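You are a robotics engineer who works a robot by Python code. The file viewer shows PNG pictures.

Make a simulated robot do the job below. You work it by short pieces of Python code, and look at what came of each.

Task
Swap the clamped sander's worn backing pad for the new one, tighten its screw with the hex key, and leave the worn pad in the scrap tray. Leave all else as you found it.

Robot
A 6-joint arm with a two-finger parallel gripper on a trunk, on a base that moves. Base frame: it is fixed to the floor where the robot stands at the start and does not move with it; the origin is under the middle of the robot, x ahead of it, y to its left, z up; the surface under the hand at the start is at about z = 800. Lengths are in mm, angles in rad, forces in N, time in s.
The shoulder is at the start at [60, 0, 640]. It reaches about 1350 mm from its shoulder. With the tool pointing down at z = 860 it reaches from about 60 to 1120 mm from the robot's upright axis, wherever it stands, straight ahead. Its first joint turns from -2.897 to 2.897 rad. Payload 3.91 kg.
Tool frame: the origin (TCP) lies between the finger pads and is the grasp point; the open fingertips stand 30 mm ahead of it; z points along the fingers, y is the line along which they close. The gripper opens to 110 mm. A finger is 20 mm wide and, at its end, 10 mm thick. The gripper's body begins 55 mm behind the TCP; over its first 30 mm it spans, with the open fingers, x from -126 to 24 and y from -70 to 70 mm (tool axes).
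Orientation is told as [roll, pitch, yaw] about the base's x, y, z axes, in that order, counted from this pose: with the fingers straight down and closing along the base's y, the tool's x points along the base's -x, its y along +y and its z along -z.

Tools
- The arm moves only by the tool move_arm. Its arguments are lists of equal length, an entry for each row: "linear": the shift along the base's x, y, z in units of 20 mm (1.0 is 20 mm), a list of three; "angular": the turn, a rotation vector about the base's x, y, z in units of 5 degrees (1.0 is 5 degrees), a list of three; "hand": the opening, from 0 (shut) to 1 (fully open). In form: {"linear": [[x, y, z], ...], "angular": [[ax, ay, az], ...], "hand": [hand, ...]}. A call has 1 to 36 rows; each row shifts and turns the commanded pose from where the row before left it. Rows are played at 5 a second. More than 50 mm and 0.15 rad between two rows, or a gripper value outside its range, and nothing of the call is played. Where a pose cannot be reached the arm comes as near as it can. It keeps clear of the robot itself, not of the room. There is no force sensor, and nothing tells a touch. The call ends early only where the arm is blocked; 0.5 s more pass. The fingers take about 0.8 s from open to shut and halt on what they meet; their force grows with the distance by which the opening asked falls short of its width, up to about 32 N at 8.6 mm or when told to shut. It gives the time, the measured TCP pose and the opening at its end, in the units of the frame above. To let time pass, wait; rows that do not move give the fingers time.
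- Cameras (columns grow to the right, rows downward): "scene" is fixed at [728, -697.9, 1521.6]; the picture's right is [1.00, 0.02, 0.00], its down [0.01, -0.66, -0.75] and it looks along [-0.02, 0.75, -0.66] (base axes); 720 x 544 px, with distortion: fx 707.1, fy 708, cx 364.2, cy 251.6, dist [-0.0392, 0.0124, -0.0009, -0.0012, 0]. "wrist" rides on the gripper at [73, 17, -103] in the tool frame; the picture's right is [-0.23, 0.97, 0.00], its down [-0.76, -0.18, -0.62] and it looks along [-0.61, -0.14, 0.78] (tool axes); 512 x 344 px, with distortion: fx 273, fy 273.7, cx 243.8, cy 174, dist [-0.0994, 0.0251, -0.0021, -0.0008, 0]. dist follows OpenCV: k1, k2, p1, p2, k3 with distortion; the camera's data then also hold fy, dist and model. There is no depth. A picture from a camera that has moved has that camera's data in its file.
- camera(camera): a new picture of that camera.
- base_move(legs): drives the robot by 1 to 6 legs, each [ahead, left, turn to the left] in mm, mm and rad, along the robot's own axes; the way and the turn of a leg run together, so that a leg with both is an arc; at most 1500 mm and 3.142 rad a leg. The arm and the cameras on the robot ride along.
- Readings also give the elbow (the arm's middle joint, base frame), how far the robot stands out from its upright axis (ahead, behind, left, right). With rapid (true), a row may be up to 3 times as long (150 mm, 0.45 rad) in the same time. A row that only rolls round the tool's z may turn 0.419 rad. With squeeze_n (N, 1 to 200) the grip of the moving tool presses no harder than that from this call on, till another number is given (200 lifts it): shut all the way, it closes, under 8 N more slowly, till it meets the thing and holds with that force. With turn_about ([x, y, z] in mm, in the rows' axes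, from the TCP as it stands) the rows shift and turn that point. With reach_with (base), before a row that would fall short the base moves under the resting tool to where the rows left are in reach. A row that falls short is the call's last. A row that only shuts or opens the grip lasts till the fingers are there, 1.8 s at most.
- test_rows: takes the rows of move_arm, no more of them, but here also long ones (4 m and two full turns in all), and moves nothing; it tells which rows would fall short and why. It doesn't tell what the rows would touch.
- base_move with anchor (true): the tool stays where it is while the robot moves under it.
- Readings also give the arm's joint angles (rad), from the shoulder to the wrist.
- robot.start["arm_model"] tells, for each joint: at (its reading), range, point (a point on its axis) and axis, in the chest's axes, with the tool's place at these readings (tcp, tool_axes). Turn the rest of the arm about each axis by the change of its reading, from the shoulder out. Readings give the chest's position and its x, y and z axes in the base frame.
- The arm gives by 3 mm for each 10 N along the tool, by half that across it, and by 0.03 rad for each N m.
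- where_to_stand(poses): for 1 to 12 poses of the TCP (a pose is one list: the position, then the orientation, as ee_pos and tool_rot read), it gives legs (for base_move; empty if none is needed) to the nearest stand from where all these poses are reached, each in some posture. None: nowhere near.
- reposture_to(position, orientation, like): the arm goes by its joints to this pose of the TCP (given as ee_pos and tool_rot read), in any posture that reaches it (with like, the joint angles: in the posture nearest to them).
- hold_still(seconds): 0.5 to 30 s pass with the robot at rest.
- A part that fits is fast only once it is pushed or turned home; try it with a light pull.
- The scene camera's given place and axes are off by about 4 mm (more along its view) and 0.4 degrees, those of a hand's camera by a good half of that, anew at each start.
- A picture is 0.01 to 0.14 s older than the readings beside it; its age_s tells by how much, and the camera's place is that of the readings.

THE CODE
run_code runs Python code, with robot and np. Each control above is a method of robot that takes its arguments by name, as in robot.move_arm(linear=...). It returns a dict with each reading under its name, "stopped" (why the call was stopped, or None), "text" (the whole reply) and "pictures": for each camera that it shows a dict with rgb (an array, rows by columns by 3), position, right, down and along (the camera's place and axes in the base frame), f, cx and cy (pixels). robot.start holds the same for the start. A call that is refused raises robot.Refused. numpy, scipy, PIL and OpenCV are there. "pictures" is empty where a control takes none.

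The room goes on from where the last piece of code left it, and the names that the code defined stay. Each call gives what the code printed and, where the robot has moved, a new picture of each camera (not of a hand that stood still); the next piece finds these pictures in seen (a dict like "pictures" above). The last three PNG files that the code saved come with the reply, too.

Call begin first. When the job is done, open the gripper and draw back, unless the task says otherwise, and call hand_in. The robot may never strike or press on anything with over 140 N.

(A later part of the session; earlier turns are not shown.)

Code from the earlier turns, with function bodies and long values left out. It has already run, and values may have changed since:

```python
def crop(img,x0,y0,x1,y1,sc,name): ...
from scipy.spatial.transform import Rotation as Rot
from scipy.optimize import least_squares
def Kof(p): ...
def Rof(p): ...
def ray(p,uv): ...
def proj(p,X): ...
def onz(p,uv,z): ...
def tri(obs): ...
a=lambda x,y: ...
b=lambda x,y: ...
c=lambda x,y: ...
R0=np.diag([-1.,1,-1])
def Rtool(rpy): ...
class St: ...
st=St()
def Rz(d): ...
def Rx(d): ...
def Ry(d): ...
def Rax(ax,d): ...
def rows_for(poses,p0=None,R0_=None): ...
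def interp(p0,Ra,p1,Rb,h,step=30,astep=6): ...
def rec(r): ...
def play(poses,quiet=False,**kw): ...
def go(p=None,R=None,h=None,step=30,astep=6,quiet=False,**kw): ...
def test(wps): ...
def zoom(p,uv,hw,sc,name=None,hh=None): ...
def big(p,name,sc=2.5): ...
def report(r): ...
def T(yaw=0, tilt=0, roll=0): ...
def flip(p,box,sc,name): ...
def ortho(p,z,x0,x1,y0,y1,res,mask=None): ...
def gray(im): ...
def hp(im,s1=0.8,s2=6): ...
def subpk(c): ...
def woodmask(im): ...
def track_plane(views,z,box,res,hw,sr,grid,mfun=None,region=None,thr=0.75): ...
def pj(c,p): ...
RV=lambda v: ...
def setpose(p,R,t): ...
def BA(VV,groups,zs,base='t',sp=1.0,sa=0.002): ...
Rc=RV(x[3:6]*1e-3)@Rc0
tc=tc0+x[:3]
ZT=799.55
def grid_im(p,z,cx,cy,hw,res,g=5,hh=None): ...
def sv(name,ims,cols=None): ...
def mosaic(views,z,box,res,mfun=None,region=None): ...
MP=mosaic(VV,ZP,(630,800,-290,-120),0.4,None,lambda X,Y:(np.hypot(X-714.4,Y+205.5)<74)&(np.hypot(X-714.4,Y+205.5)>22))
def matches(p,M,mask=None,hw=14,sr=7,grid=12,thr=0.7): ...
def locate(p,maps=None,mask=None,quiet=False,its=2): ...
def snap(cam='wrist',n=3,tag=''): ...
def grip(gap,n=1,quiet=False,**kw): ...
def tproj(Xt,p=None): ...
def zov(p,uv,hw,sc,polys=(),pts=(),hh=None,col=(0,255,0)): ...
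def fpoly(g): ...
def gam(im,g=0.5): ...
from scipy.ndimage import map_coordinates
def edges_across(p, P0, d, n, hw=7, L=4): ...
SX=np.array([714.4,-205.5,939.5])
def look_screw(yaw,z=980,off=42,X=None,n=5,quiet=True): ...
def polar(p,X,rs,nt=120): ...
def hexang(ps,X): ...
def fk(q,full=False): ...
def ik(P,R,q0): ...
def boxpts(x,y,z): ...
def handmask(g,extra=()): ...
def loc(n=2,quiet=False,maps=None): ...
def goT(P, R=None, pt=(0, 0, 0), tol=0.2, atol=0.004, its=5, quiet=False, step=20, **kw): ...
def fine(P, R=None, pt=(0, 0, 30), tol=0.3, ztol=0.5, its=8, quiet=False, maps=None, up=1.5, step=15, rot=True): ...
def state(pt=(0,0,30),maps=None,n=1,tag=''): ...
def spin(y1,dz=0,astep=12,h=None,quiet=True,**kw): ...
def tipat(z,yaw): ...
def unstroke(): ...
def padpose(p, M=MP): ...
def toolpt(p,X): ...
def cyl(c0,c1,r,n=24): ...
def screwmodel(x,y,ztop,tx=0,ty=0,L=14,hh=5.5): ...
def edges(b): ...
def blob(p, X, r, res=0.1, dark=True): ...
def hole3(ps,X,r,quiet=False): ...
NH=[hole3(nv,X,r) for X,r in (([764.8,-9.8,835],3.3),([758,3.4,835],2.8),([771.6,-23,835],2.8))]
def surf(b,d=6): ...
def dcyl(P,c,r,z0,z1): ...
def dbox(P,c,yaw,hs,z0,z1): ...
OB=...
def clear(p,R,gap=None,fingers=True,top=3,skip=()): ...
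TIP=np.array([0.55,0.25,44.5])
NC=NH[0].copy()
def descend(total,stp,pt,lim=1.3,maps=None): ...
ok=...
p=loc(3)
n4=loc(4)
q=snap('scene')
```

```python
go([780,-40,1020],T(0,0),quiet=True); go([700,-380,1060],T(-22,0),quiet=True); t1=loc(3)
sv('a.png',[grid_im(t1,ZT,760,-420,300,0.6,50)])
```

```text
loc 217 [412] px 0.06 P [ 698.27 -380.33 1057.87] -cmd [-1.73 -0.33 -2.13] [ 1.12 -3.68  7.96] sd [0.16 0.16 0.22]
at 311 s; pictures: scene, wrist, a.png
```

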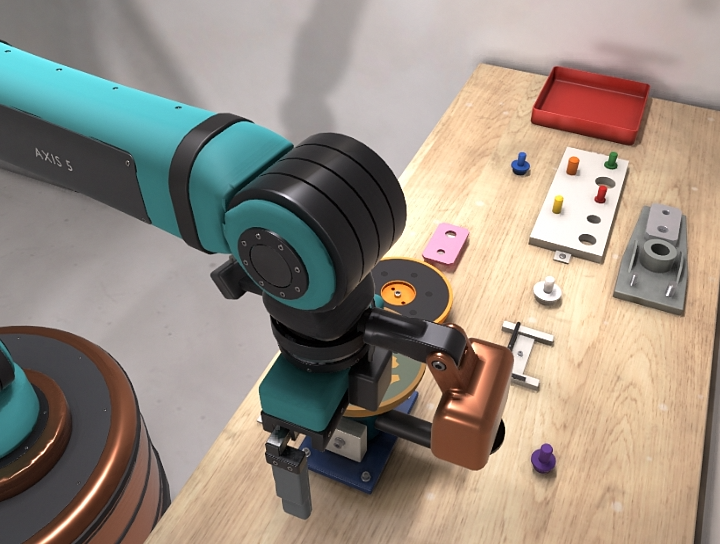

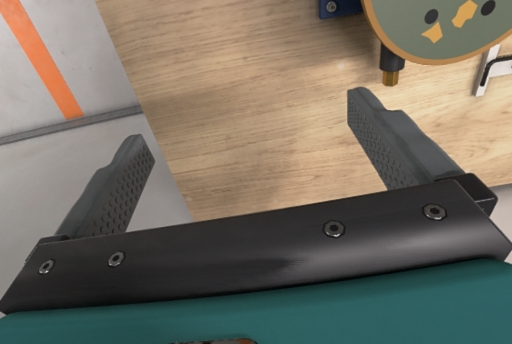

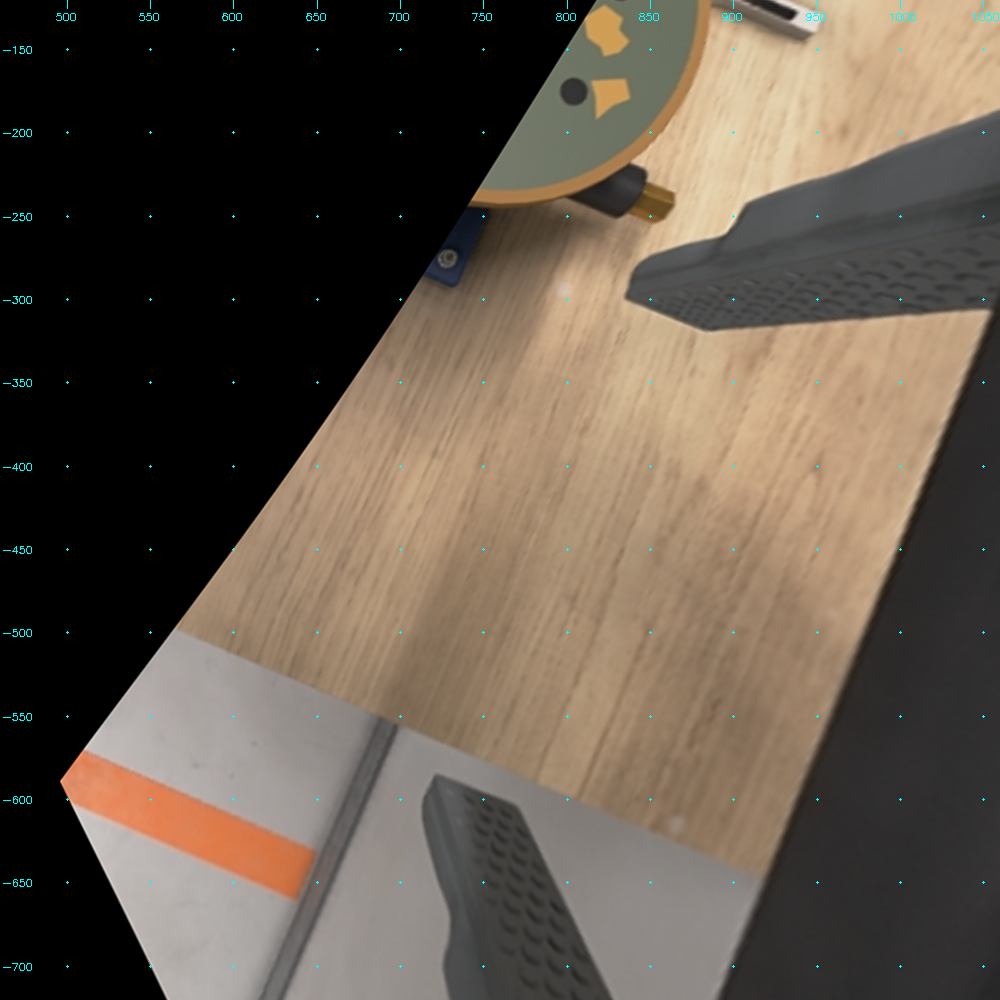

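```python
CX=np.array([714.5,-205.7])
grip(60,3,True); go([715,-252,1000],T(0,0),quiet=True); p=loc(1); st.off=p['P']-st.p
G=np.r_[CX,0]+T(0,0)@np.array([0,-46.9,0])
fine(G+[0,0,944],T(0,0),tol=0.7,ztol=1)
p0=fine(G+[0,0,935.6],T(0,0),tol=0.5,ztol=0.4); padpose(p0)
grip(0,5); p1=state(n=3); padpose(p1)
sv('a.png',[gam(zoom(p,(300,110),100,3.5),0.8) for p in (p0,p1)])
```

```text
loc 218 [231] px 0.09 P [ 713.91 -252.78  997.15] -cmd [-1.09 -0.78 -2.85] [-0.04 -1.6   8.32] sd [0.17 0.15 0.16]
  fine 0 err [ 0.42 -0.27  0.02] mrad [4.68 0.97 6.58] n 158 off [-0.68 -1.04 -2.83]
  fine 7 err [-0.27  0.79 -0.02] mrad [ 4.66 -0.15  6.81] n 140 off [-1.04 -0.53 -2.99]
pad shift [ 0.03  0.   -0.05] rot deg [ 0.01  0.03 -1.22] 225 0.13121227870519192
t 322.8 pos [ 714.7 -253.   966.2] err [-0.56 -1.72 -2.37] aerr [-0.17  0.06  0.29] gap 53.5 q [0.368, 0.178, 0.0, 1.552, -0.002, 1.41, -0.375] 
 pt [ 714.81 -253.21  935.8 ] dev [ 0.59 -1.4   0.22] mrad [-1.89  0.64  7.59] gap 53.5 n 136
pad shift [ 0.1   0.58 -0.03] rot deg [-0.29  0.   -0.94] 223 0.0965521281548547
at 323 s; pictures: scene, wrist, a.png
```

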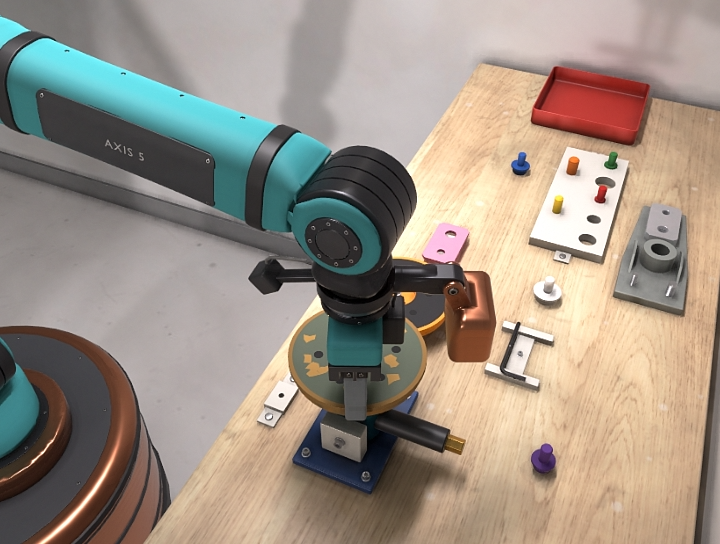

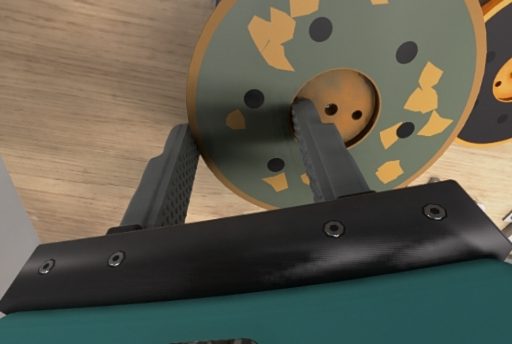

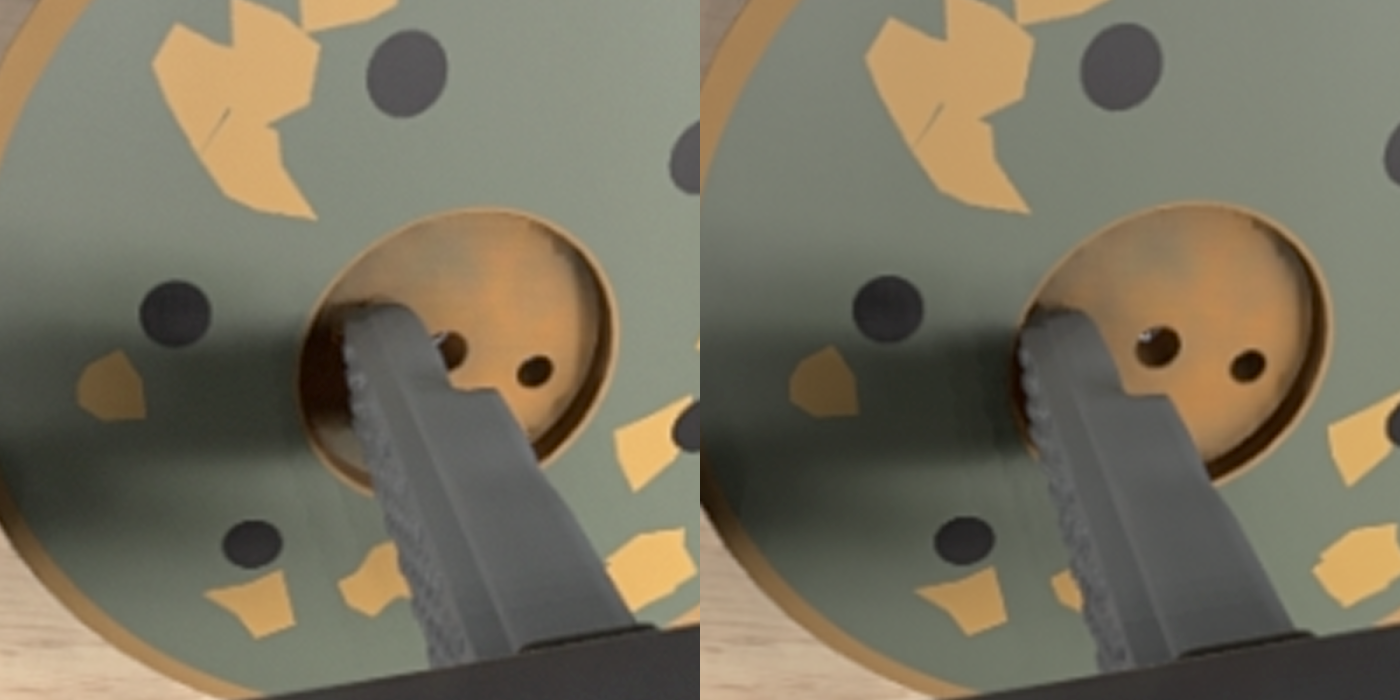

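```python
go(st.p+[0.3,-1.5,0],quiet=True); p=state(); padpose(p)
def padpose2(p,Xg,M=MP):
    # pad pose given a guessed shift Xg
    q=dict(p); q['position']=p['position']-Xg; x_=padpose(q,M); return x_
for dz in (1.5,1.5,3,3,4):
    go(st.p+[0,0,dz],quiet=True,step=1.5); p=state(); padpose2(p,np.array([0,0,p['P'][2]-p1['P'][2]]))
```

```text
pt [ 714.84 -253.18  935.81] dev [0.31 0.12 0.23] mrad [-1.96  0.72  7.55] gap 53.5 n 137
pad shift [ 0.13  0.6  -0.01] rot deg [-0.3   0.04 -0.94] 222 0.09997822509579635
 pt [ 715.03 -253.07  935.94] dev [ 0.5   0.24 -1.14] mrad [0.26 2.94 7.58] gap 53.5 n 138
pad shift [0.32 0.72 0.07] rot deg [-0.16  0.12 -0.93] 224 0.1049406361895393
 pt [ 714.74 -253.39  937.57] dev [ 0.21 -0.09 -1.01] mrad [-0.29  1.17  7.3 ] gap 53.5 n 139
pad shift [0.03 0.4  0.05] rot deg [-0.2   0.04 -0.95] 223 0.103669464327794
 pt [ 714.64 -253.52  941.36] dev [ 0.12 -0.22 -0.22] mrad [0.1  2.46 7.  ] gap 53.5 n 139
pad shift [-0.04  0.28  0.05] rot deg [-0.17  0.11 -0.96] 221 0.10442231800232094
 pt [ 715.6  -253.43  944.7 ] dev [ 1.07 -0.13  0.12] mrad [-0.15  2.81  6.78] gap 53.5 n 146
pad shift [0.92 0.37 0.06] rot deg [-0.2   0.13 -0.97] 219 0.10814777754941929
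 pt [ 714.17 -253.43  948.62] dev [-0.36 -0.13  0.04] mrad [-0.44  1.9   6.9 ] gap 53.5 n 150
pad shift [-0.51  0.38  0.03] rot deg [-0.22  0.07 -0.96] 220 0.10615919801549722
at 327 s; pictures: scene, wrist
```

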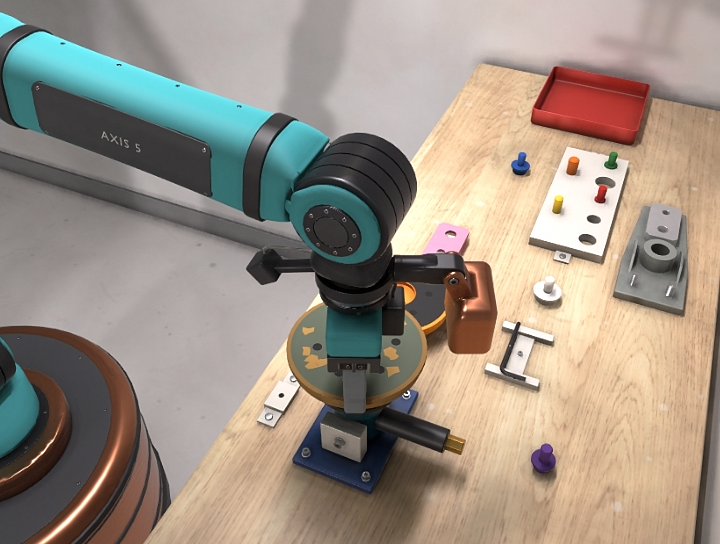

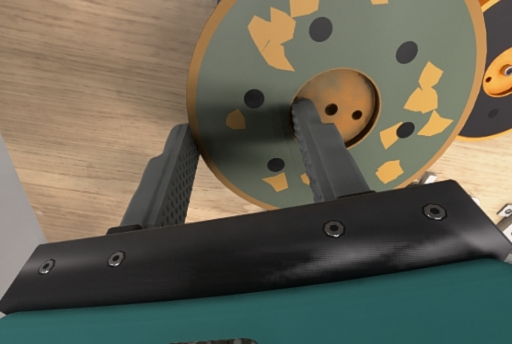

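```python
go(st.p+[0,0,20],step=8,quiet=True); go([760,-467,st.p[2]],step=18,quiet=True)
print(clear(np.array([760,-467,841.]),T(0,0),fingers=False))
go([760,-467,865],step=15,quiet=True); p=state(); st.off=p['P']+p['R']@[0,0,30]-(st.p+st.R@[0,0,30])
go(st.p-[0,0,p['P'][2]-30-816],step=8,quiet=True); state()
descend(6,1.5,[0,0,30],lim=0.8)
```

```text
[(96.4, 'body', 'table'), (96.4, 'copper', 'table'), (101.4, 'side', 'table')]
 pt [ 757.9  -468.31  832.14] dev [-1.07 -0.79  0.13] mrad [-0.65  3.94  7.  ] gap 53.5 n 6
locate: no matches
 pt [ 758.18 -467.83  815.8 ] dev [ 0.28  0.48 -0.2 ] mrad [-1.01  4.    7.  ] gap 53.5 n 0
locate: no matches
 pt [ 758.98 -468.83  814.  ] dev [ 1.08 -0.52 -0.5 ] mrad [-1.01  4.    7.  ] gap 53.5 n 0
locate: no matches
 pt [ 758.38 -467.63  812.4 ] dev [ 0.48  0.68 -0.6 ] mrad [-1.01  4.    7.  ] gap 53.5 n 0
locate: no matches
 pt [ 758.47 -467.78  810.87] dev [ 0.57  0.54 -0.63] mrad [0.9  2.08 7.23] gap 53.5 n 0
locate: no matches
 pt [ 758.5  -467.41  811.12] dev [0.6  0.9  1.12] mrad [1.13 2.02 7.28] gap 53.5 n 0
resisted
at 336 s; pictures: scene, wrist
```

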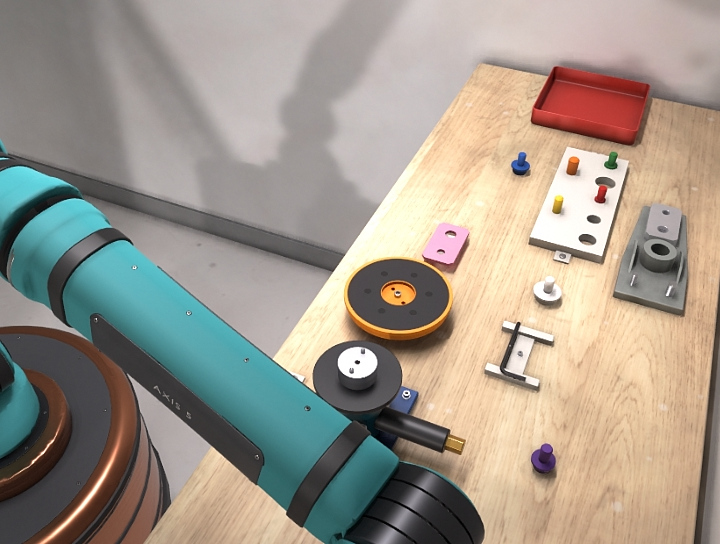

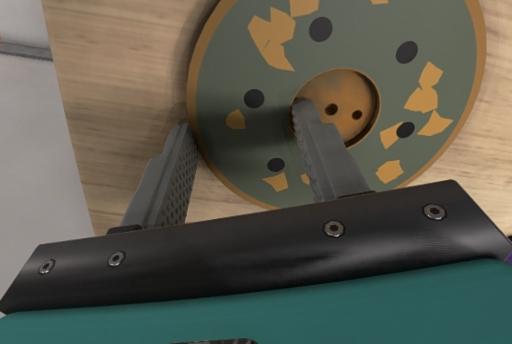

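```python
go(st.p+[0,0,1],quiet=True); grip(61,4); WORN=(st.p.copy(),st.R.copy(),st.mp.copy())
go(st.p+[0,0,25],step=6,quiet=True); go(st.p+[0,0,140],quiet=True); grip(110,3,True); wv=loc(2)
OB['worn']=lambda P:dcyl(P,(758.5,-419.5),74,800,816); spad_f=OB.pop('spad'); OB['sander']=lambda P:dcyl(P,CX,50,800,932)
go([740,-300,1000],T(0,0),quiet=True)
sp=[]
for yaw,z,off in ((0,975,30),(-60,975,30),(60,975,30),(-120,975,30)):
    sp.append(look_screw(yaw,z,off,n=4))
go([690,-205,985],T(0,0),quiet=True); go([700,-205,965],T(0,25),quiet=True); sp.append(loc(4)); sp.append(snap('scene',4))
sv('a.png',[grid_im(p,924.5,714.5,-205.7,25,0.1,5) for p in sp],3)
```

```text
t 337.8 pos [ 759.1 -467.7  840.6] err [-0.9  -0.7  -3.26] aerr [0.34 0.17 0.4 ] gap 61.2 q [0.592, 0.445, 0.0, 1.401, 0.003, 1.295, -0.599] 
  loc 241 [171] px 0.09 P [ 759.08 -467.33 1006.27] -cmd [-0.92 -0.33 -2.59] [6.83 5.64 7.01] sd [0.23 0.18 0.25]
  loc 242 [287] px 0.09 P [ 741.71 -215.89  972.6 ] -cmd [-2.69 -0.39 -2.4 ] [2.07 0.5  7.  ] sd [0.13 0.12 0.11]
  loc 243 [425] px 0.07 P [ 719.27 -237.8   971.68] -cmd [-1.47 -1.32 -3.32] [2.85 0.81 2.19] sd [0.09 0.11 0.05]
  loc 244 [322] px 0.09 P [ 738.05 -185.15  971.96] -cmd [-0.01 -0.63 -3.04] [-1.47  4.43  8.54] sd [0.09 0.16 0.12]
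  loc 245 [273] px 0.06 P [ 688.63 -227.95  971.28] -cmd [-2.11 -1.47 -3.72] [2.53 0.44 4.4 ] sd [0.17 0.16 0.12]
  loc 246 [457] px 0.14 P [ 698.8  -204.41  961.74] -cmd [-1.2   0.59 -3.26] [-4.28  3.73  7.03] sd [0.07 0.13 0.13]
at 365 s; pictures: scene, wrist, a.png
```

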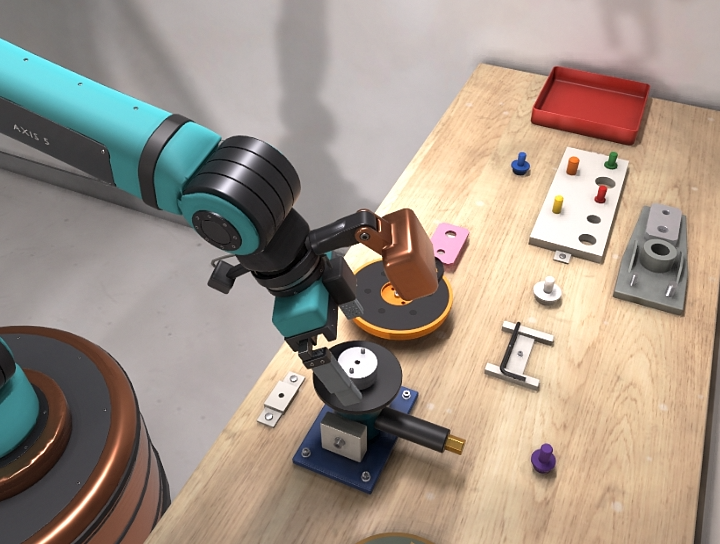

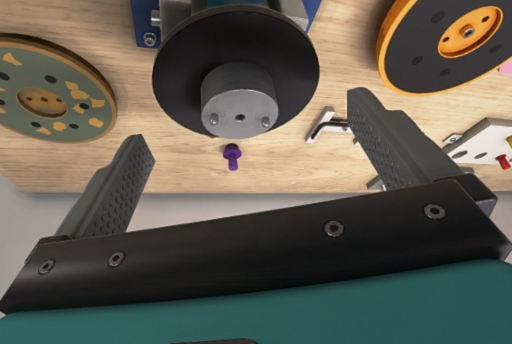

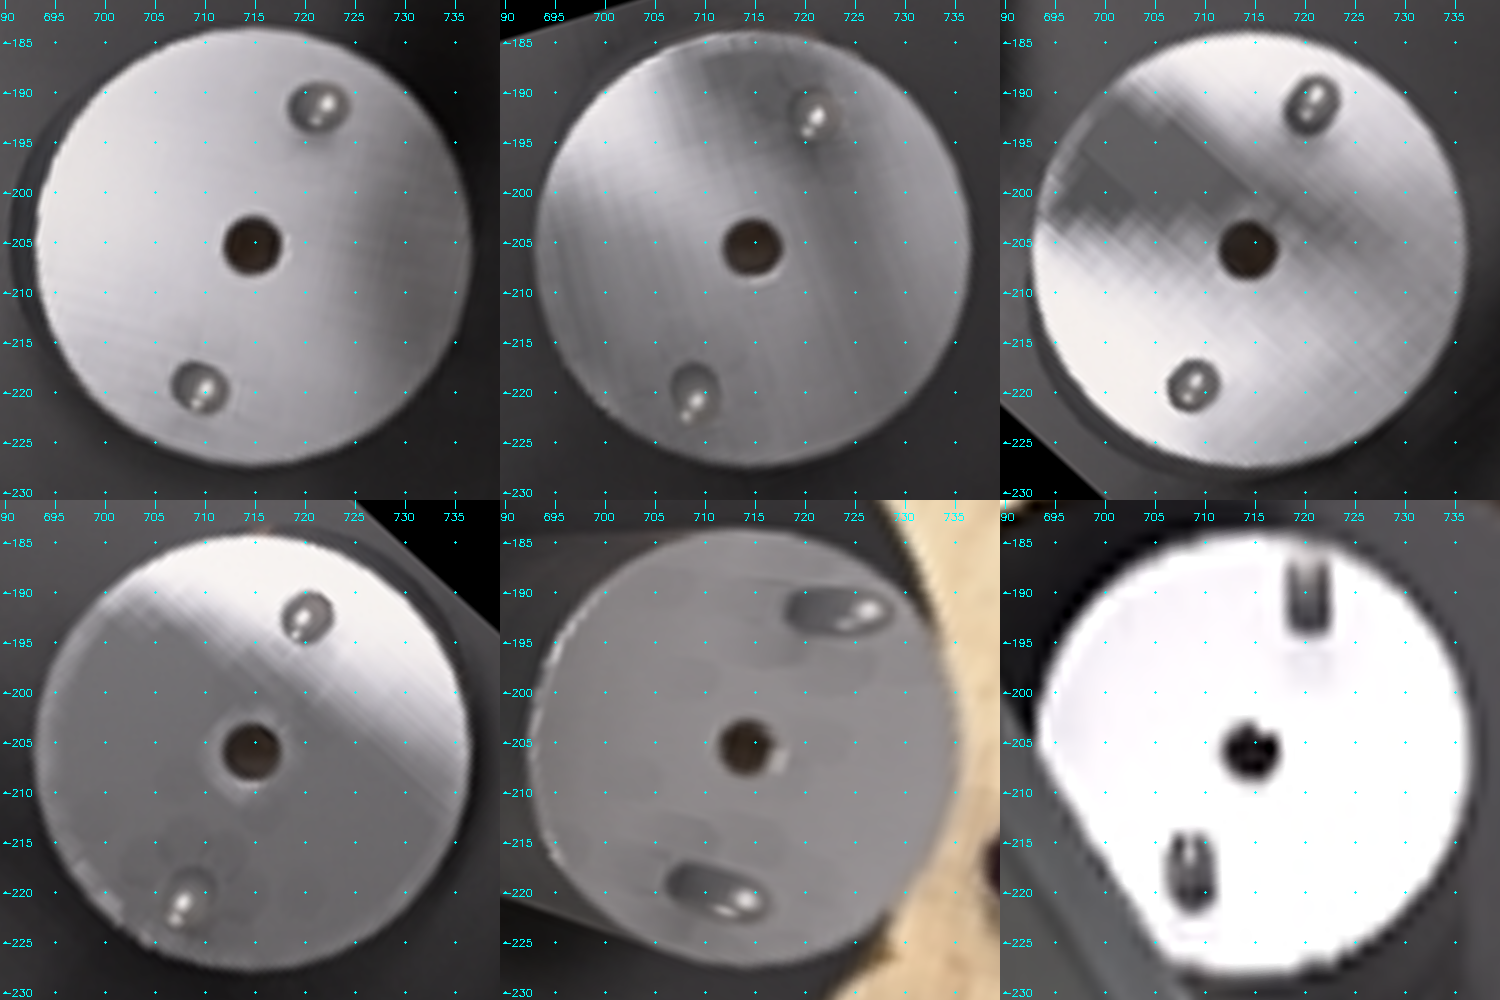

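```python
SH=hole3(sp[:5],[714.5,-205.7,924.2],3.0)
go([730,-150,1020],T(30,0),quiet=True); go([775,0,950],T(82,0),quiet=True); n5=loc(3)
def holes2(p,c,ang,z):
    H=[]
    for s_ in (1,-1):
        X=np.r_[c+s_*15*np.array([np.cos(np.radians(ang)),np.sin(np.radians(ang))]),z]; u,r_=blob(p,X,2.8); H.append(onz(p,u,z))
    d=H[0]-H[1]; print('   centre',(H[0]+H[1])/2,'ang %.2f'%(np.degrees(np.arctan2(d[1],d[0]))%360),'dist %.2f'%np.linalg.norm(d)); return (H[0]+H[1])/2,np.degrees(np.arctan2(d[1],d[0]))
holes2(n4,np.array([764.7,-12.3]),117,834.4); NC,NANG=holes2(n5,np.array([764.7,-12.3]),117,834.4)
Rg=T(NANG-35,0); G=np.r_[NC[:2],0]+Rg@np.array([0,-48.1,0]); print(G,clear(G+[0,0,865.6],Rg,58,fingers=False))
grip(58,3,True)
go(G+[0,0,900],Rg,quiet=True); p=loc(1); st.off=p['P']-st.p
fine(G+[0,0,844],Rg,tol=0.6,ztol=1)
p0=loc(2); sv('a.png',[gam(zoom(p0,(300,110),100,5),0.8)])
```

```text
[ 714.6  -205.68  924.11] r [2.96 2.94 2.96 2.92 2.69] res [0.6 0.2 0.5 0.6 0.2]
  loc 248 [195] px 0.12 P [774.32  -0.06 947.03] -cmd [-0.68 -0.06 -2.97] [5.07 6.24 1.2 ] sd [0.1  0.17 0.13]
   centre [765.22 -12.29 834.4 ] ang 116.80 dist 30.02
   centre [765.14 -12.43 834.4 ] ang 116.96 dist 30.02
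[812.77 -19.16   0.  ] [(57.4, 'cam', 'sander'), (79.6, 'body', 'npad'), (79.7, 'copper', 'npad')]
  loc 249 [100] px 0.13 P [812.24 -19.14 897.19] -cmd [-0.52  0.01 -2.81] [5.95 0.39 9.94] sd [0.11 0.15 0.29]
  fine 3 err [-0.23 -0.21 -0.4 ] mrad [5.66 1.89 8.91] n 68 off [-0.08  0.39 -2.95]
  loc 254 [67] px 0.17 P [812.58 -19.55 873.59] -cmd [-0.04  0.21 -2.96] [5.74 1.77 9.08] sd [0.13 0.13 0.33]
at 376 s; pictures: scene, wrist, a.png
```

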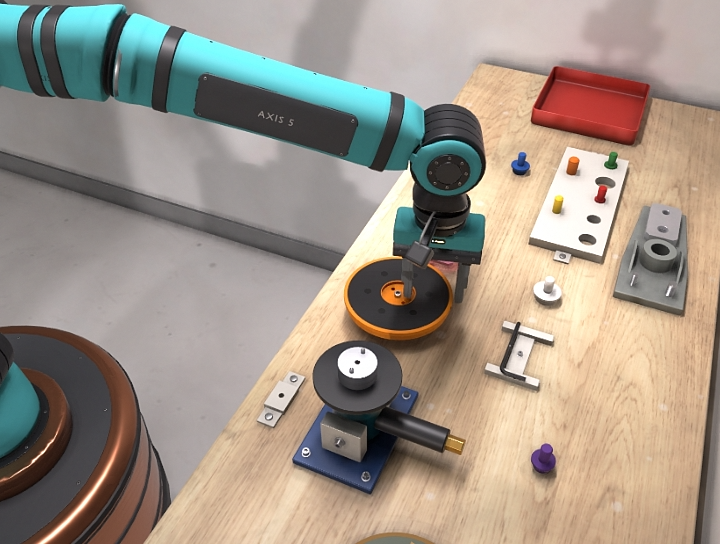

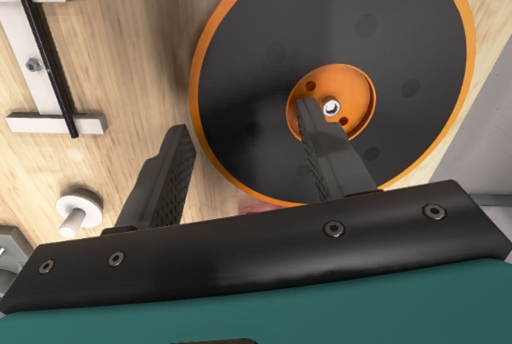

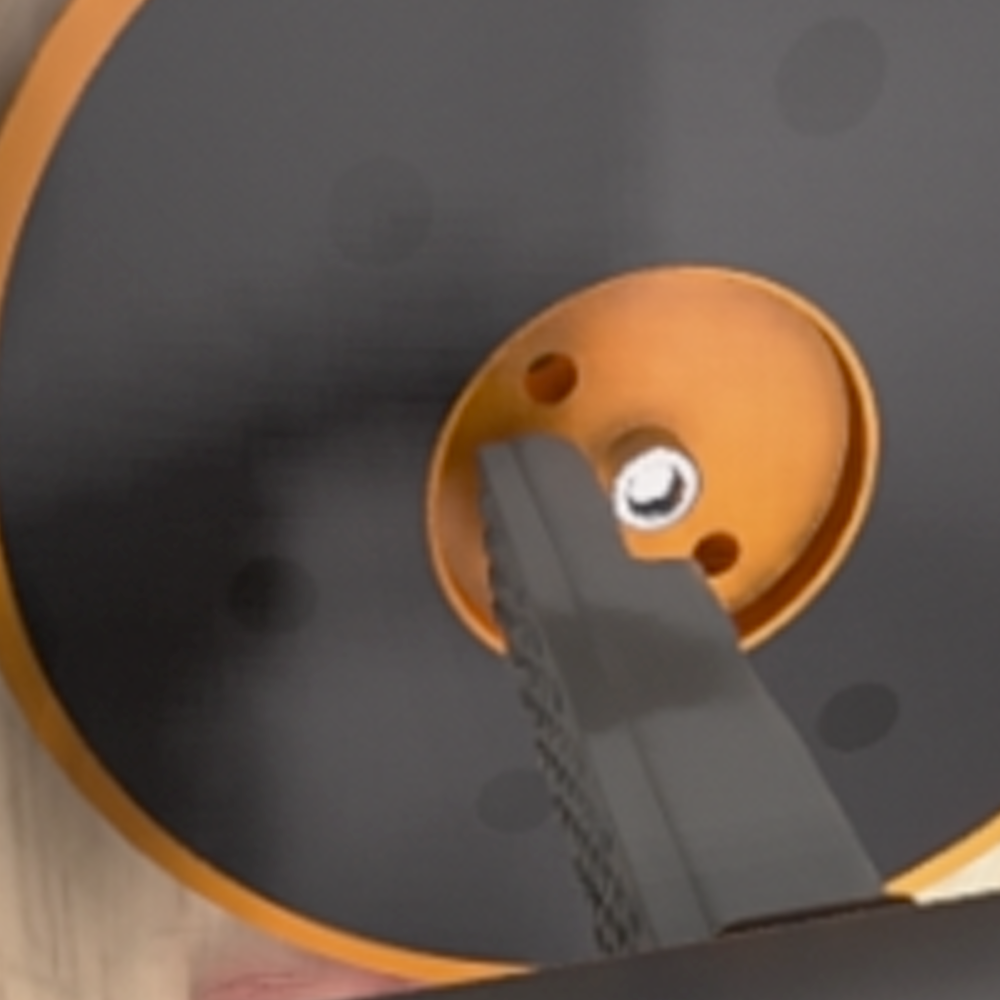

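```python
p0=fine(G+[0,0,835.7],Rg,tol=0.6,ztol=0.4)
grip(0,5); p1=state(n=4); c1,a1=holes2(p1,NC[:2],NANG,834.4)
def discfit(p,c,Rp,r0=(69.7,24.0),fixr=True,mask=None):
    # pose of the black face from its outer and inner edge (world frame of picture p)
    mask=handmask(p['gap']) if mask is None and p['cam']=='wrist' else mask
    ch=p['rgb'][...,0].astype(np.float32)-p['rgb'][...,2]; c=np.array(c,float); r0=np.array(r0,float); Rp=Rp.copy()
    for it in range(3):
        D=[]
        for k,sg in ((0,1),(1,-1)):
            for th in np.radians(np.arange(0,360,4)):
                e=Rp@[np.cos(th),np.sin(th),0]; w=2.0 if k==0 else (1.3 if it==0 else 0.8); rs=r0[k]+np.arange(-w,w,0.05); uv=proj(p,c+rs[:,None]*e)
                if uv.min()<3 or (uv[:,0]>p['rgb'].shape[1]-4).any() or (uv[:,1]>p['rgb'].shape[0]-4).any(): continue
                if mask is not None and not mask[uv[:,1].astype(int),uv[:,0].astype(int)].all(): continue
                g=np.gradient(map_coordinates(ch,[uv[:,1],uv[:,0]],order=3))*sg; j=np.argmax(g)
                if 0<j<len(g)-1 and g[j]>0.6: D.append((k,uv[j]))
        K=np.array([d[0] for d in D]); rays=ray(p,np.array([d[1] for d in D]))
        def f(v):
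            R_=RV(np.r_[v[3:5],0]*1e-3)@Rp; n=R_[:,2]; cc=c+v[:3]; t=((cc-p['position'])@n)/(rays@n); X=p['position']+rays*t[:,None]
            return np.r_[np.linalg.norm(X-cc,axis=1)-(r0+v[5:7])[K],v[5]*(100 if fixr else 1e-3),v[6]*0.3,v[2]*(1e-3 if fixr else 100),v[3:5]*1e-3]
        o=least_squares(f,np.zeros(7),loss='soft_l1',f_scale=0.1); v=o.x; c=c+v[:3]; Rp=RV(np.r_[v[3:5],0]*1e-3)@Rp; r0=r0+v[5:7]
    print('   disc',c,'normal mrad',Rp[:2,2]*1e3,'r',r0,'n',(K==0).sum(),(K==1).sum(),'res %.2f'%np.median(abs(o.fun))); return c,Rp,r0
for p in (n4,n5,p0,p1): discfit(p,np.r_[NC[:2],840.7],np.eye(3),fixr=False)
```

```text
fine 7 err [ 0.29  0.39 -0.56] mrad [5.82 0.79 9.29] n 58 off [-0.25  0.12 -3.  ]
t 384.2 pos [813.4 -18.8 865.4] err [ 0.09  0.09 -2.74] aerr [0.35 0.01 0.48] gap 53.3 q [0.026, 0.288, 0.0, 1.588, 0.005, 1.262, -1.468] 
 pt [812.77 -18.89 835.19] dev [-0.29 -0.12  0.05] mrad [5.78 0.93 9.39] gap 53.3 n 60
   centre [765.   -12.63 834.4 ] ang 117.00 dist 30.04
   disc [765.28 -12.26 840.7 ] normal mrad [2.59 4.37] r [69.88 24.05] n 55 90 res 0.04
   disc [765.17 -12.28 840.7 ] normal mrad [0.38 5.07] r [69.93 24.21] n 61 90 res 0.05
   disc [765.09 -12.4  840.7 ] normal mrad [1.29 3.49] r [70.09 24.09] n 46 63 res 0.05
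   disc [765.1  -12.54 840.7 ] normal mrad [1.33 4.1 ] r [70.11 24.12] n 42 57 res 0.04
at 384 s; pictures: scene, wrist
```

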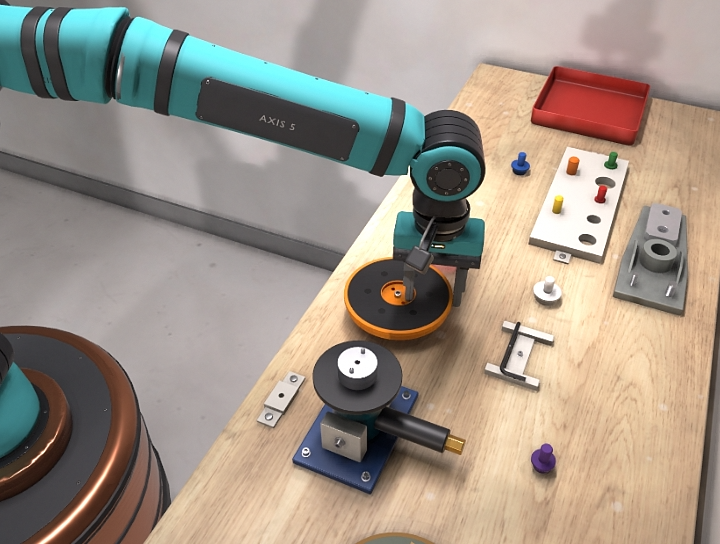

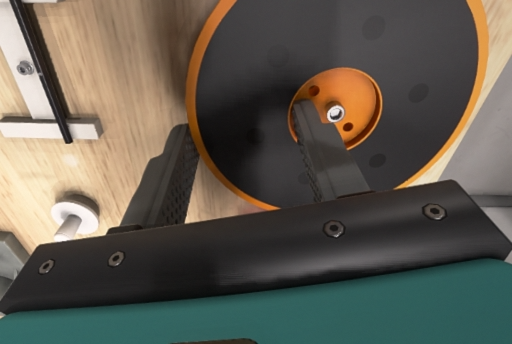

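```python
def inhand(p,guess):
    # pad pose in the tool frame from the disc edges and the two pin holes; origin = centre of the face
    q=dict(p); setpose(q,Rc,tc); c,Rp=guess
    c,Rp,_=discfit(q,c,Rp,(70.05,24.1))
    q2=dict(p); setpose(q2,Rp.T@Rc,Rp.T@(tc-c)); h,a_=holes2(q2,np.zeros(2),0,-6.3)
    return c,Rp@Rz(a_)
g0=(p1['R'].T@(np.array([765.1,-12.54,840.7])-p1['P']),p1['R'].T@Rz(117))
g1=inhand(p1,g0)
go(st.p+[0,0,15],step=3,quiet=True); p=loc(3); g2=inhand(p,g1)
go([st.p[0],st.p[1],1010],step=15,quiet=True)
Rpl=Rz(66.8)@g2[1].T; print('tool rot',Rot.from_matrix(Rpl@R0.T).as_euler('xyz',degrees=True))
PC=g2[0]; go(np.r_[SH[:2],975]-Rpl@PC,Rpl,step=15,astep=4,quiet=True); st.extra=(); p=loc(3); g3=inhand(p,g2)
print(g1[0],g2[0],g3[0],np.degrees(Rot.from_matrix(g3[1]@g1[1].T).as_rotvec()))
```

```text
disc [-0.07 48.08 24.5 ] normal mrad [-10.9    0.32] r [70.05 24.12] n 43 57 res 0.05
   centre [-0.01  0.11 -6.3 ] ang 359.98 dist 30.07
  loc 264 [59] px 0.16 P [813.25 -19.24 879.81] -cmd [-0.06 -0.35 -3.34] [5.54 1.51 9.  ] sd [0.13 0.14 0.33]
   disc [-0.06 48.08 24.45] normal mrad [-10.03   1.21] r [70.05 24.12] n 43 57 res 0.05
   centre [-0.01  0.11 -6.3 ] ang 0.03 dist 30.01
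tool rot [ 0.07 -0.57 32.29]
  loc 265 [220] px 0.08 P [ 740.42 -246.06  996.25] -cmd [ 0.38  0.45 -3.14] [-1.79 -0.1  11.39] sd [0.15 0.18 0.17]
   disc [-0.1  48.06 24.5 ] normal mrad [-11.71   0.47] r [70.05 24.18] n 43 58 res 0.05
   centre [-0.02  0.13 -6.3 ] ang 0.01 dist 30.11
[-0.07 48.08 24.5 ] [-0.06 48.08 24.45] [-0.1  48.06 24.5 ] [ 0.01  0.05 -0.04]
at 392 s; pictures: scene, wrist
```

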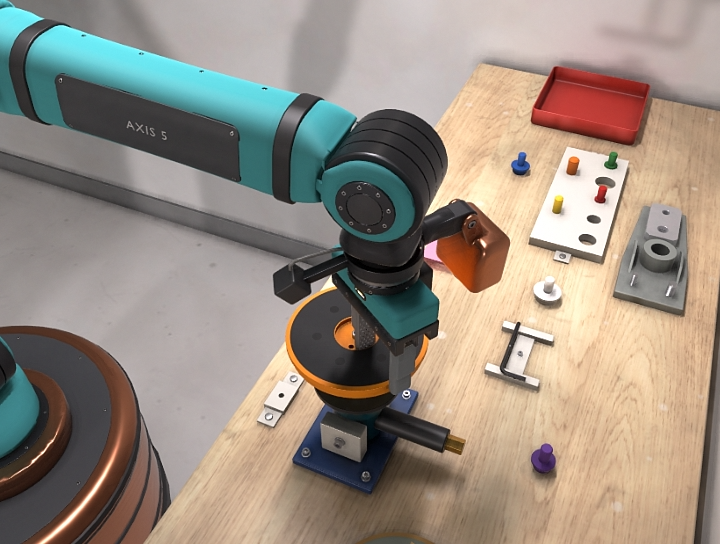

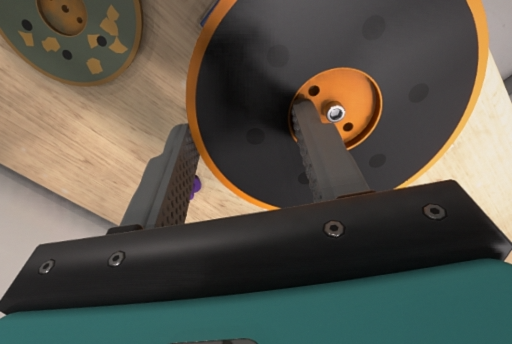

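```python
def orient(Rt,pt,tol=0.005,its=5,maps=None):
    # turn about tool point pt until the true orientation is Rt
    pt=np.array(pt,float)
    for i in range(its):
        p=loc(1,True,maps); e=Rot.from_matrix(p['R']@Rt.T).as_rotvec()
        if np.abs(e).max()<tol: break
        Rn=RV(-e*(1 if i==0 else 0.8))@st.R; go(st.p+st.R@pt-Rn@pt,Rn,quiet=True)
    print('  orient',i,e*1e3); st.off=p['P']+p['R']@pt-(st.p+st.R@pt); return p
Rpl=Rz(66.9)@g3[1].T; PC=g3[0]; PB=PC+g3[1]@[0,0,-16.3]
orient(Rpl,PB,0.004)
fine(np.r_[SH[:2],942],None,pt=PB,tol=0.6,ztol=1)
p=fine(np.r_[SH[:2],933.2],None,pt=PB,tol=0.25,ztol=0.6,its=12)
print('orientation err',Rot.from_matrix(p['R']@Rpl.T).as_rotvec()*1e3,'face',p['P']+p['R']@PC)
q=snap('scene',4); discfit(q,p['P']+p['R']@PC,np.eye(3),(70.05,24.1)); p=loc(4)
sv('a.png',[gam(zoom(p,(330,110),35,10),0.7),zoom(q,proj(q,SX),70,5)])
```

```text
orient 3 [-3.29  1.38  2.37]
  fine 0 err [ 0.5  -0.09 -0.76] mrad [0.31 2.37 9.52] n 187 off [-0.36  0.09 -3.76]
  fine 4 err [-0.21 -0.1   0.45] mrad [-0.09  2.67  9.48] n 182 off [-1.41  0.82 -2.99]
orientation err [-5.72  0.89  2.33] face [ 714.4  -205.69  949.95]
   disc [ 714.34 -204.91  949.16] normal mrad [-9.73  2.33] r [70.05 24.39] n 54 45 res 0.10
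  loc 277 [183] px 0.08 P [ 739.95 -246.25  974.64] -cmd [-0.9   1.11 -3.05] [-0.18  2.7   9.5 ] sd [0.14 0.19 0.18]
at 399 s; pictures: scene, wrist, a.png
```

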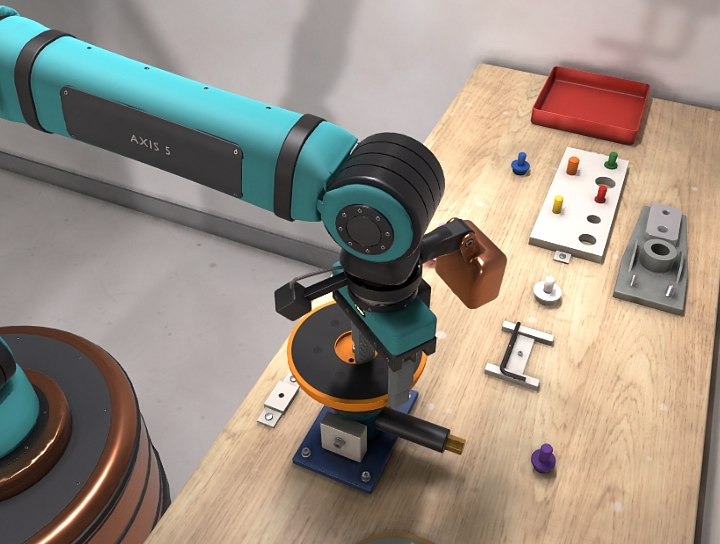

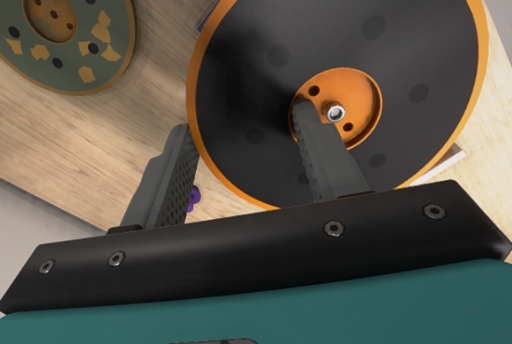

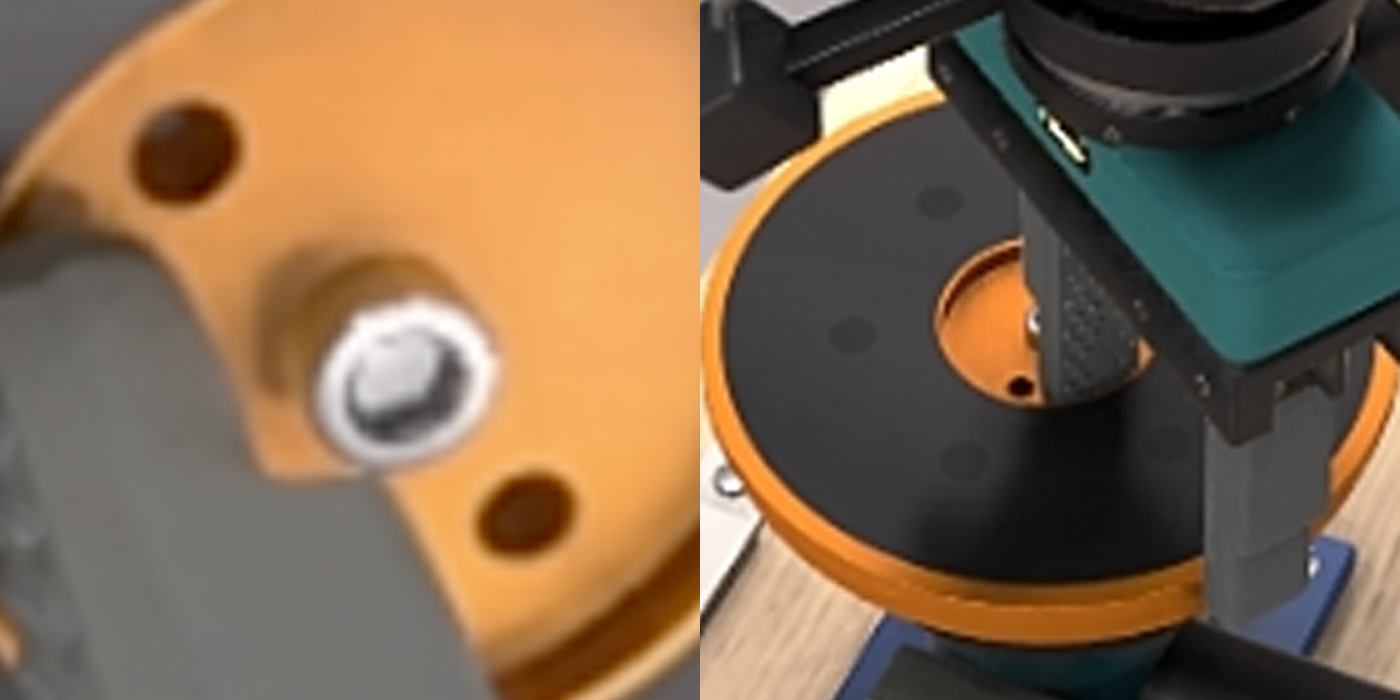

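```python
ok=descend(10.5,1.5,PB,lim=1.1)
p=loc(4); g4=inhand(p,g3); print('face',p['P']+p['R']@g4[0])
sv('a.png',[gam(zoom(p,(330,110),35,10),0.7)])
```

```text
pt [ 714.39 -205.85  931.57] dev [-0.   -0.07 -0.58] mrad [0.08 2.64 9.49] gap 53.3 n 179
 pt [ 715.47 -206.03  930.37] dev [ 1.08 -0.25 -0.28] mrad [0.37 2.77 9.63] gap 53.3 n 170
 pt [ 715.3  -206.08  928.99] dev [ 0.91 -0.3  -0.17] mrad [ 0.34  2.82 10.88] gap 53.2 n 175
 pt [ 715.35 -205.91  928.66] dev [ 0.96 -0.13  1.01] mrad [0.84 2.99 9.76] gap 53.2 n 175
 pt [ 714.99 -205.57  925.73] dev [ 0.6   0.22 -0.42] mrad [0.67 5.89 9.79] gap 53.2 n 173
 pt [ 714.98 -205.71  924.5 ] dev [ 0.59  0.08 -0.15] mrad [0.78 3.59 9.89] gap 53.4 n 173
 pt [ 715.01 -205.53  924.5 ] dev [0.62 0.25 1.35] mrad [ 4.89  8.7  11.56] gap 53.4 n 174
resisted
  loc 285 [176] px 0.07 P [ 740.89 -246.19  965.09] -cmd [ 0.04  1.16 -2.1 ] [ 4.93  8.58 11.54] sd [0.13 0.18 0.19]
   disc [-0.03 48.11 24.83] normal mrad [-10.56   6.05] r [70.05 24.14] n 45 57 res 0.05
   centre [ 0.01  0.09 -6.3 ] ang 0.10 dist 30.08
face [ 715.05 -205.51  940.44]
at 402 s; pictures: scene, wrist, a.png
```

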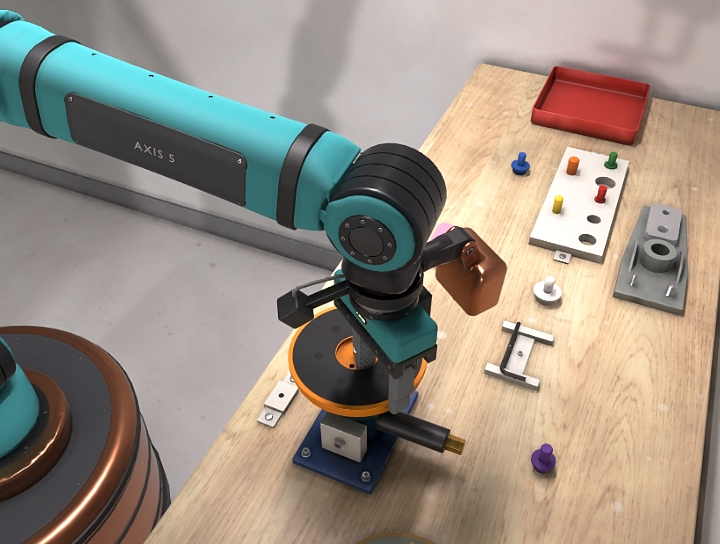

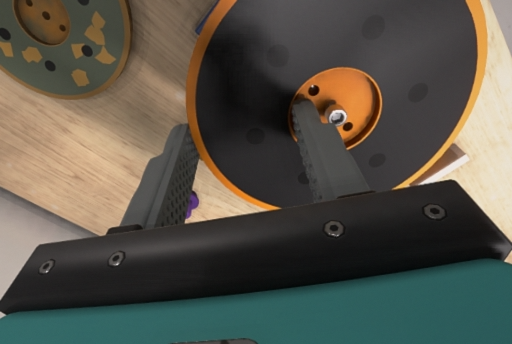

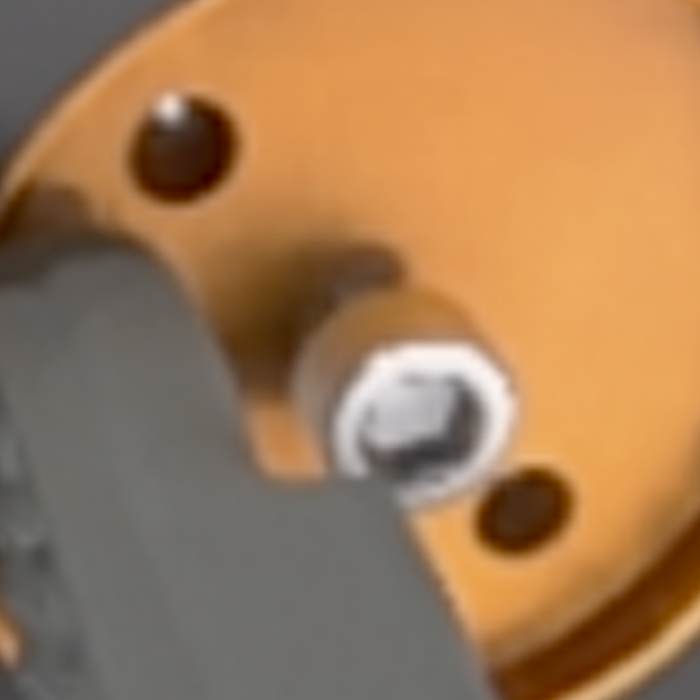

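```python
go(st.p+[0,0,1.2],quiet=True); grip(58,4); state()
go(st.p+[0,0,25],step=5,quiet=True); OB['spad']=spad_f; OB['npad']=lambda P:dbox(P,(764.8,-9.8),-22.5,(45,40),800,825)
grip(110,3,True)
ns=[look_screw(y,988,36,n=4) for y in (30,-30,-90,100)]; go([790,-120,1010],T(0,0),quiet=True); ns.append(snap('scene',4))
for p in ns: discfit(p,[714.6,-205.7,940.6],np.eye(3),(70.05,24.1)); holes2(p,CX,67,934.3)
sv('a.png',[grid_im(p,944,714.5,-205.7,25,0.1,5) for p in ns],3)
```

```text
t 403.8 pos [ 740.4 -247.3  964. ] err [-0.45  0.06 -4.39] aerr [0.36 0.31 0.46] gap 58.5 q [0.351, 0.213, 0.0, 1.51, 0.009, 1.412, -0.918] 
 pt [ 740.14 -246.08  934.58] dev [ 0.36  0.43 -0.83] mrad [5.96 4.   8.72] gap 58.5 n 163
  loc 287 [242] px 0.08 P [ 748.96 -194.49  984.56] -cmd [-1.62  1.67 -3.44] [-3.49  4.03  7.09] sd [0.14 0.14 0.09]
  loc 288 [202] px 0.07 P [ 740.31 -231.43  984.83] -cmd [-0.27  0.73 -3.17] [-0.59  4.23  3.95] sd [0.12 0.15 0.06]
  loc 289 [154] px 0.06 P [ 703.25 -241.21  984.2 ] -cmd [-1.15  0.29 -3.8 ] [ 5.45 -1.47  9.22] sd [0.22 0.24 0.16]
  loc 290 [65] px 0.07 P [ 711.41 -198.14  983.91] -cmd [ -6.59 -29.83  -4.09] [  -0.19   -3.86 1230.35] sd [0.31 0.32 0.49]
   disc [ 714.36 -205.19  940.31] normal mrad [3.97 2.97] r [70.05 24.09] n 49 76 res 0.05
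   centre [ 714.24 -205.25  934.3 ] ang 67.06 dist 30.00
   disc [ 714.65 -205.31  940.4 ] normal mrad [ 4.52 -0.06] r [70.05 24.1 ] n 48 75 res 0.04
   centre [ 714.56 -205.28  934.3 ] ang 67.07 dist 30.07
   disc [ 714.6  -205.72  939.99] normal mrad [ 2.67 -0.48] r [70.05 24.1 ] n 48 74 res 0.04
   centre [ 714.58 -205.58  934.3 ] ang 67.08 dist 29.89
   disc [ 714.26 -205.25  940.16] normal mrad [0.06 3.43] r [70.05 24.18] n 55 90 res 0.05
   centre [ 714.39 -205.29  934.3 ] ang 66.85 dist 30.07
   disc [ 714.18 -203.71  938.47] normal mrad [ 0.   -2.03] r [70.05 24.38] n 77 49 res 0.10
   centre [ 714.19 -205.36  934.3 ] ang 66.84 dist 29.69
at 417 s; pictures: scene, wrist, a.png
```

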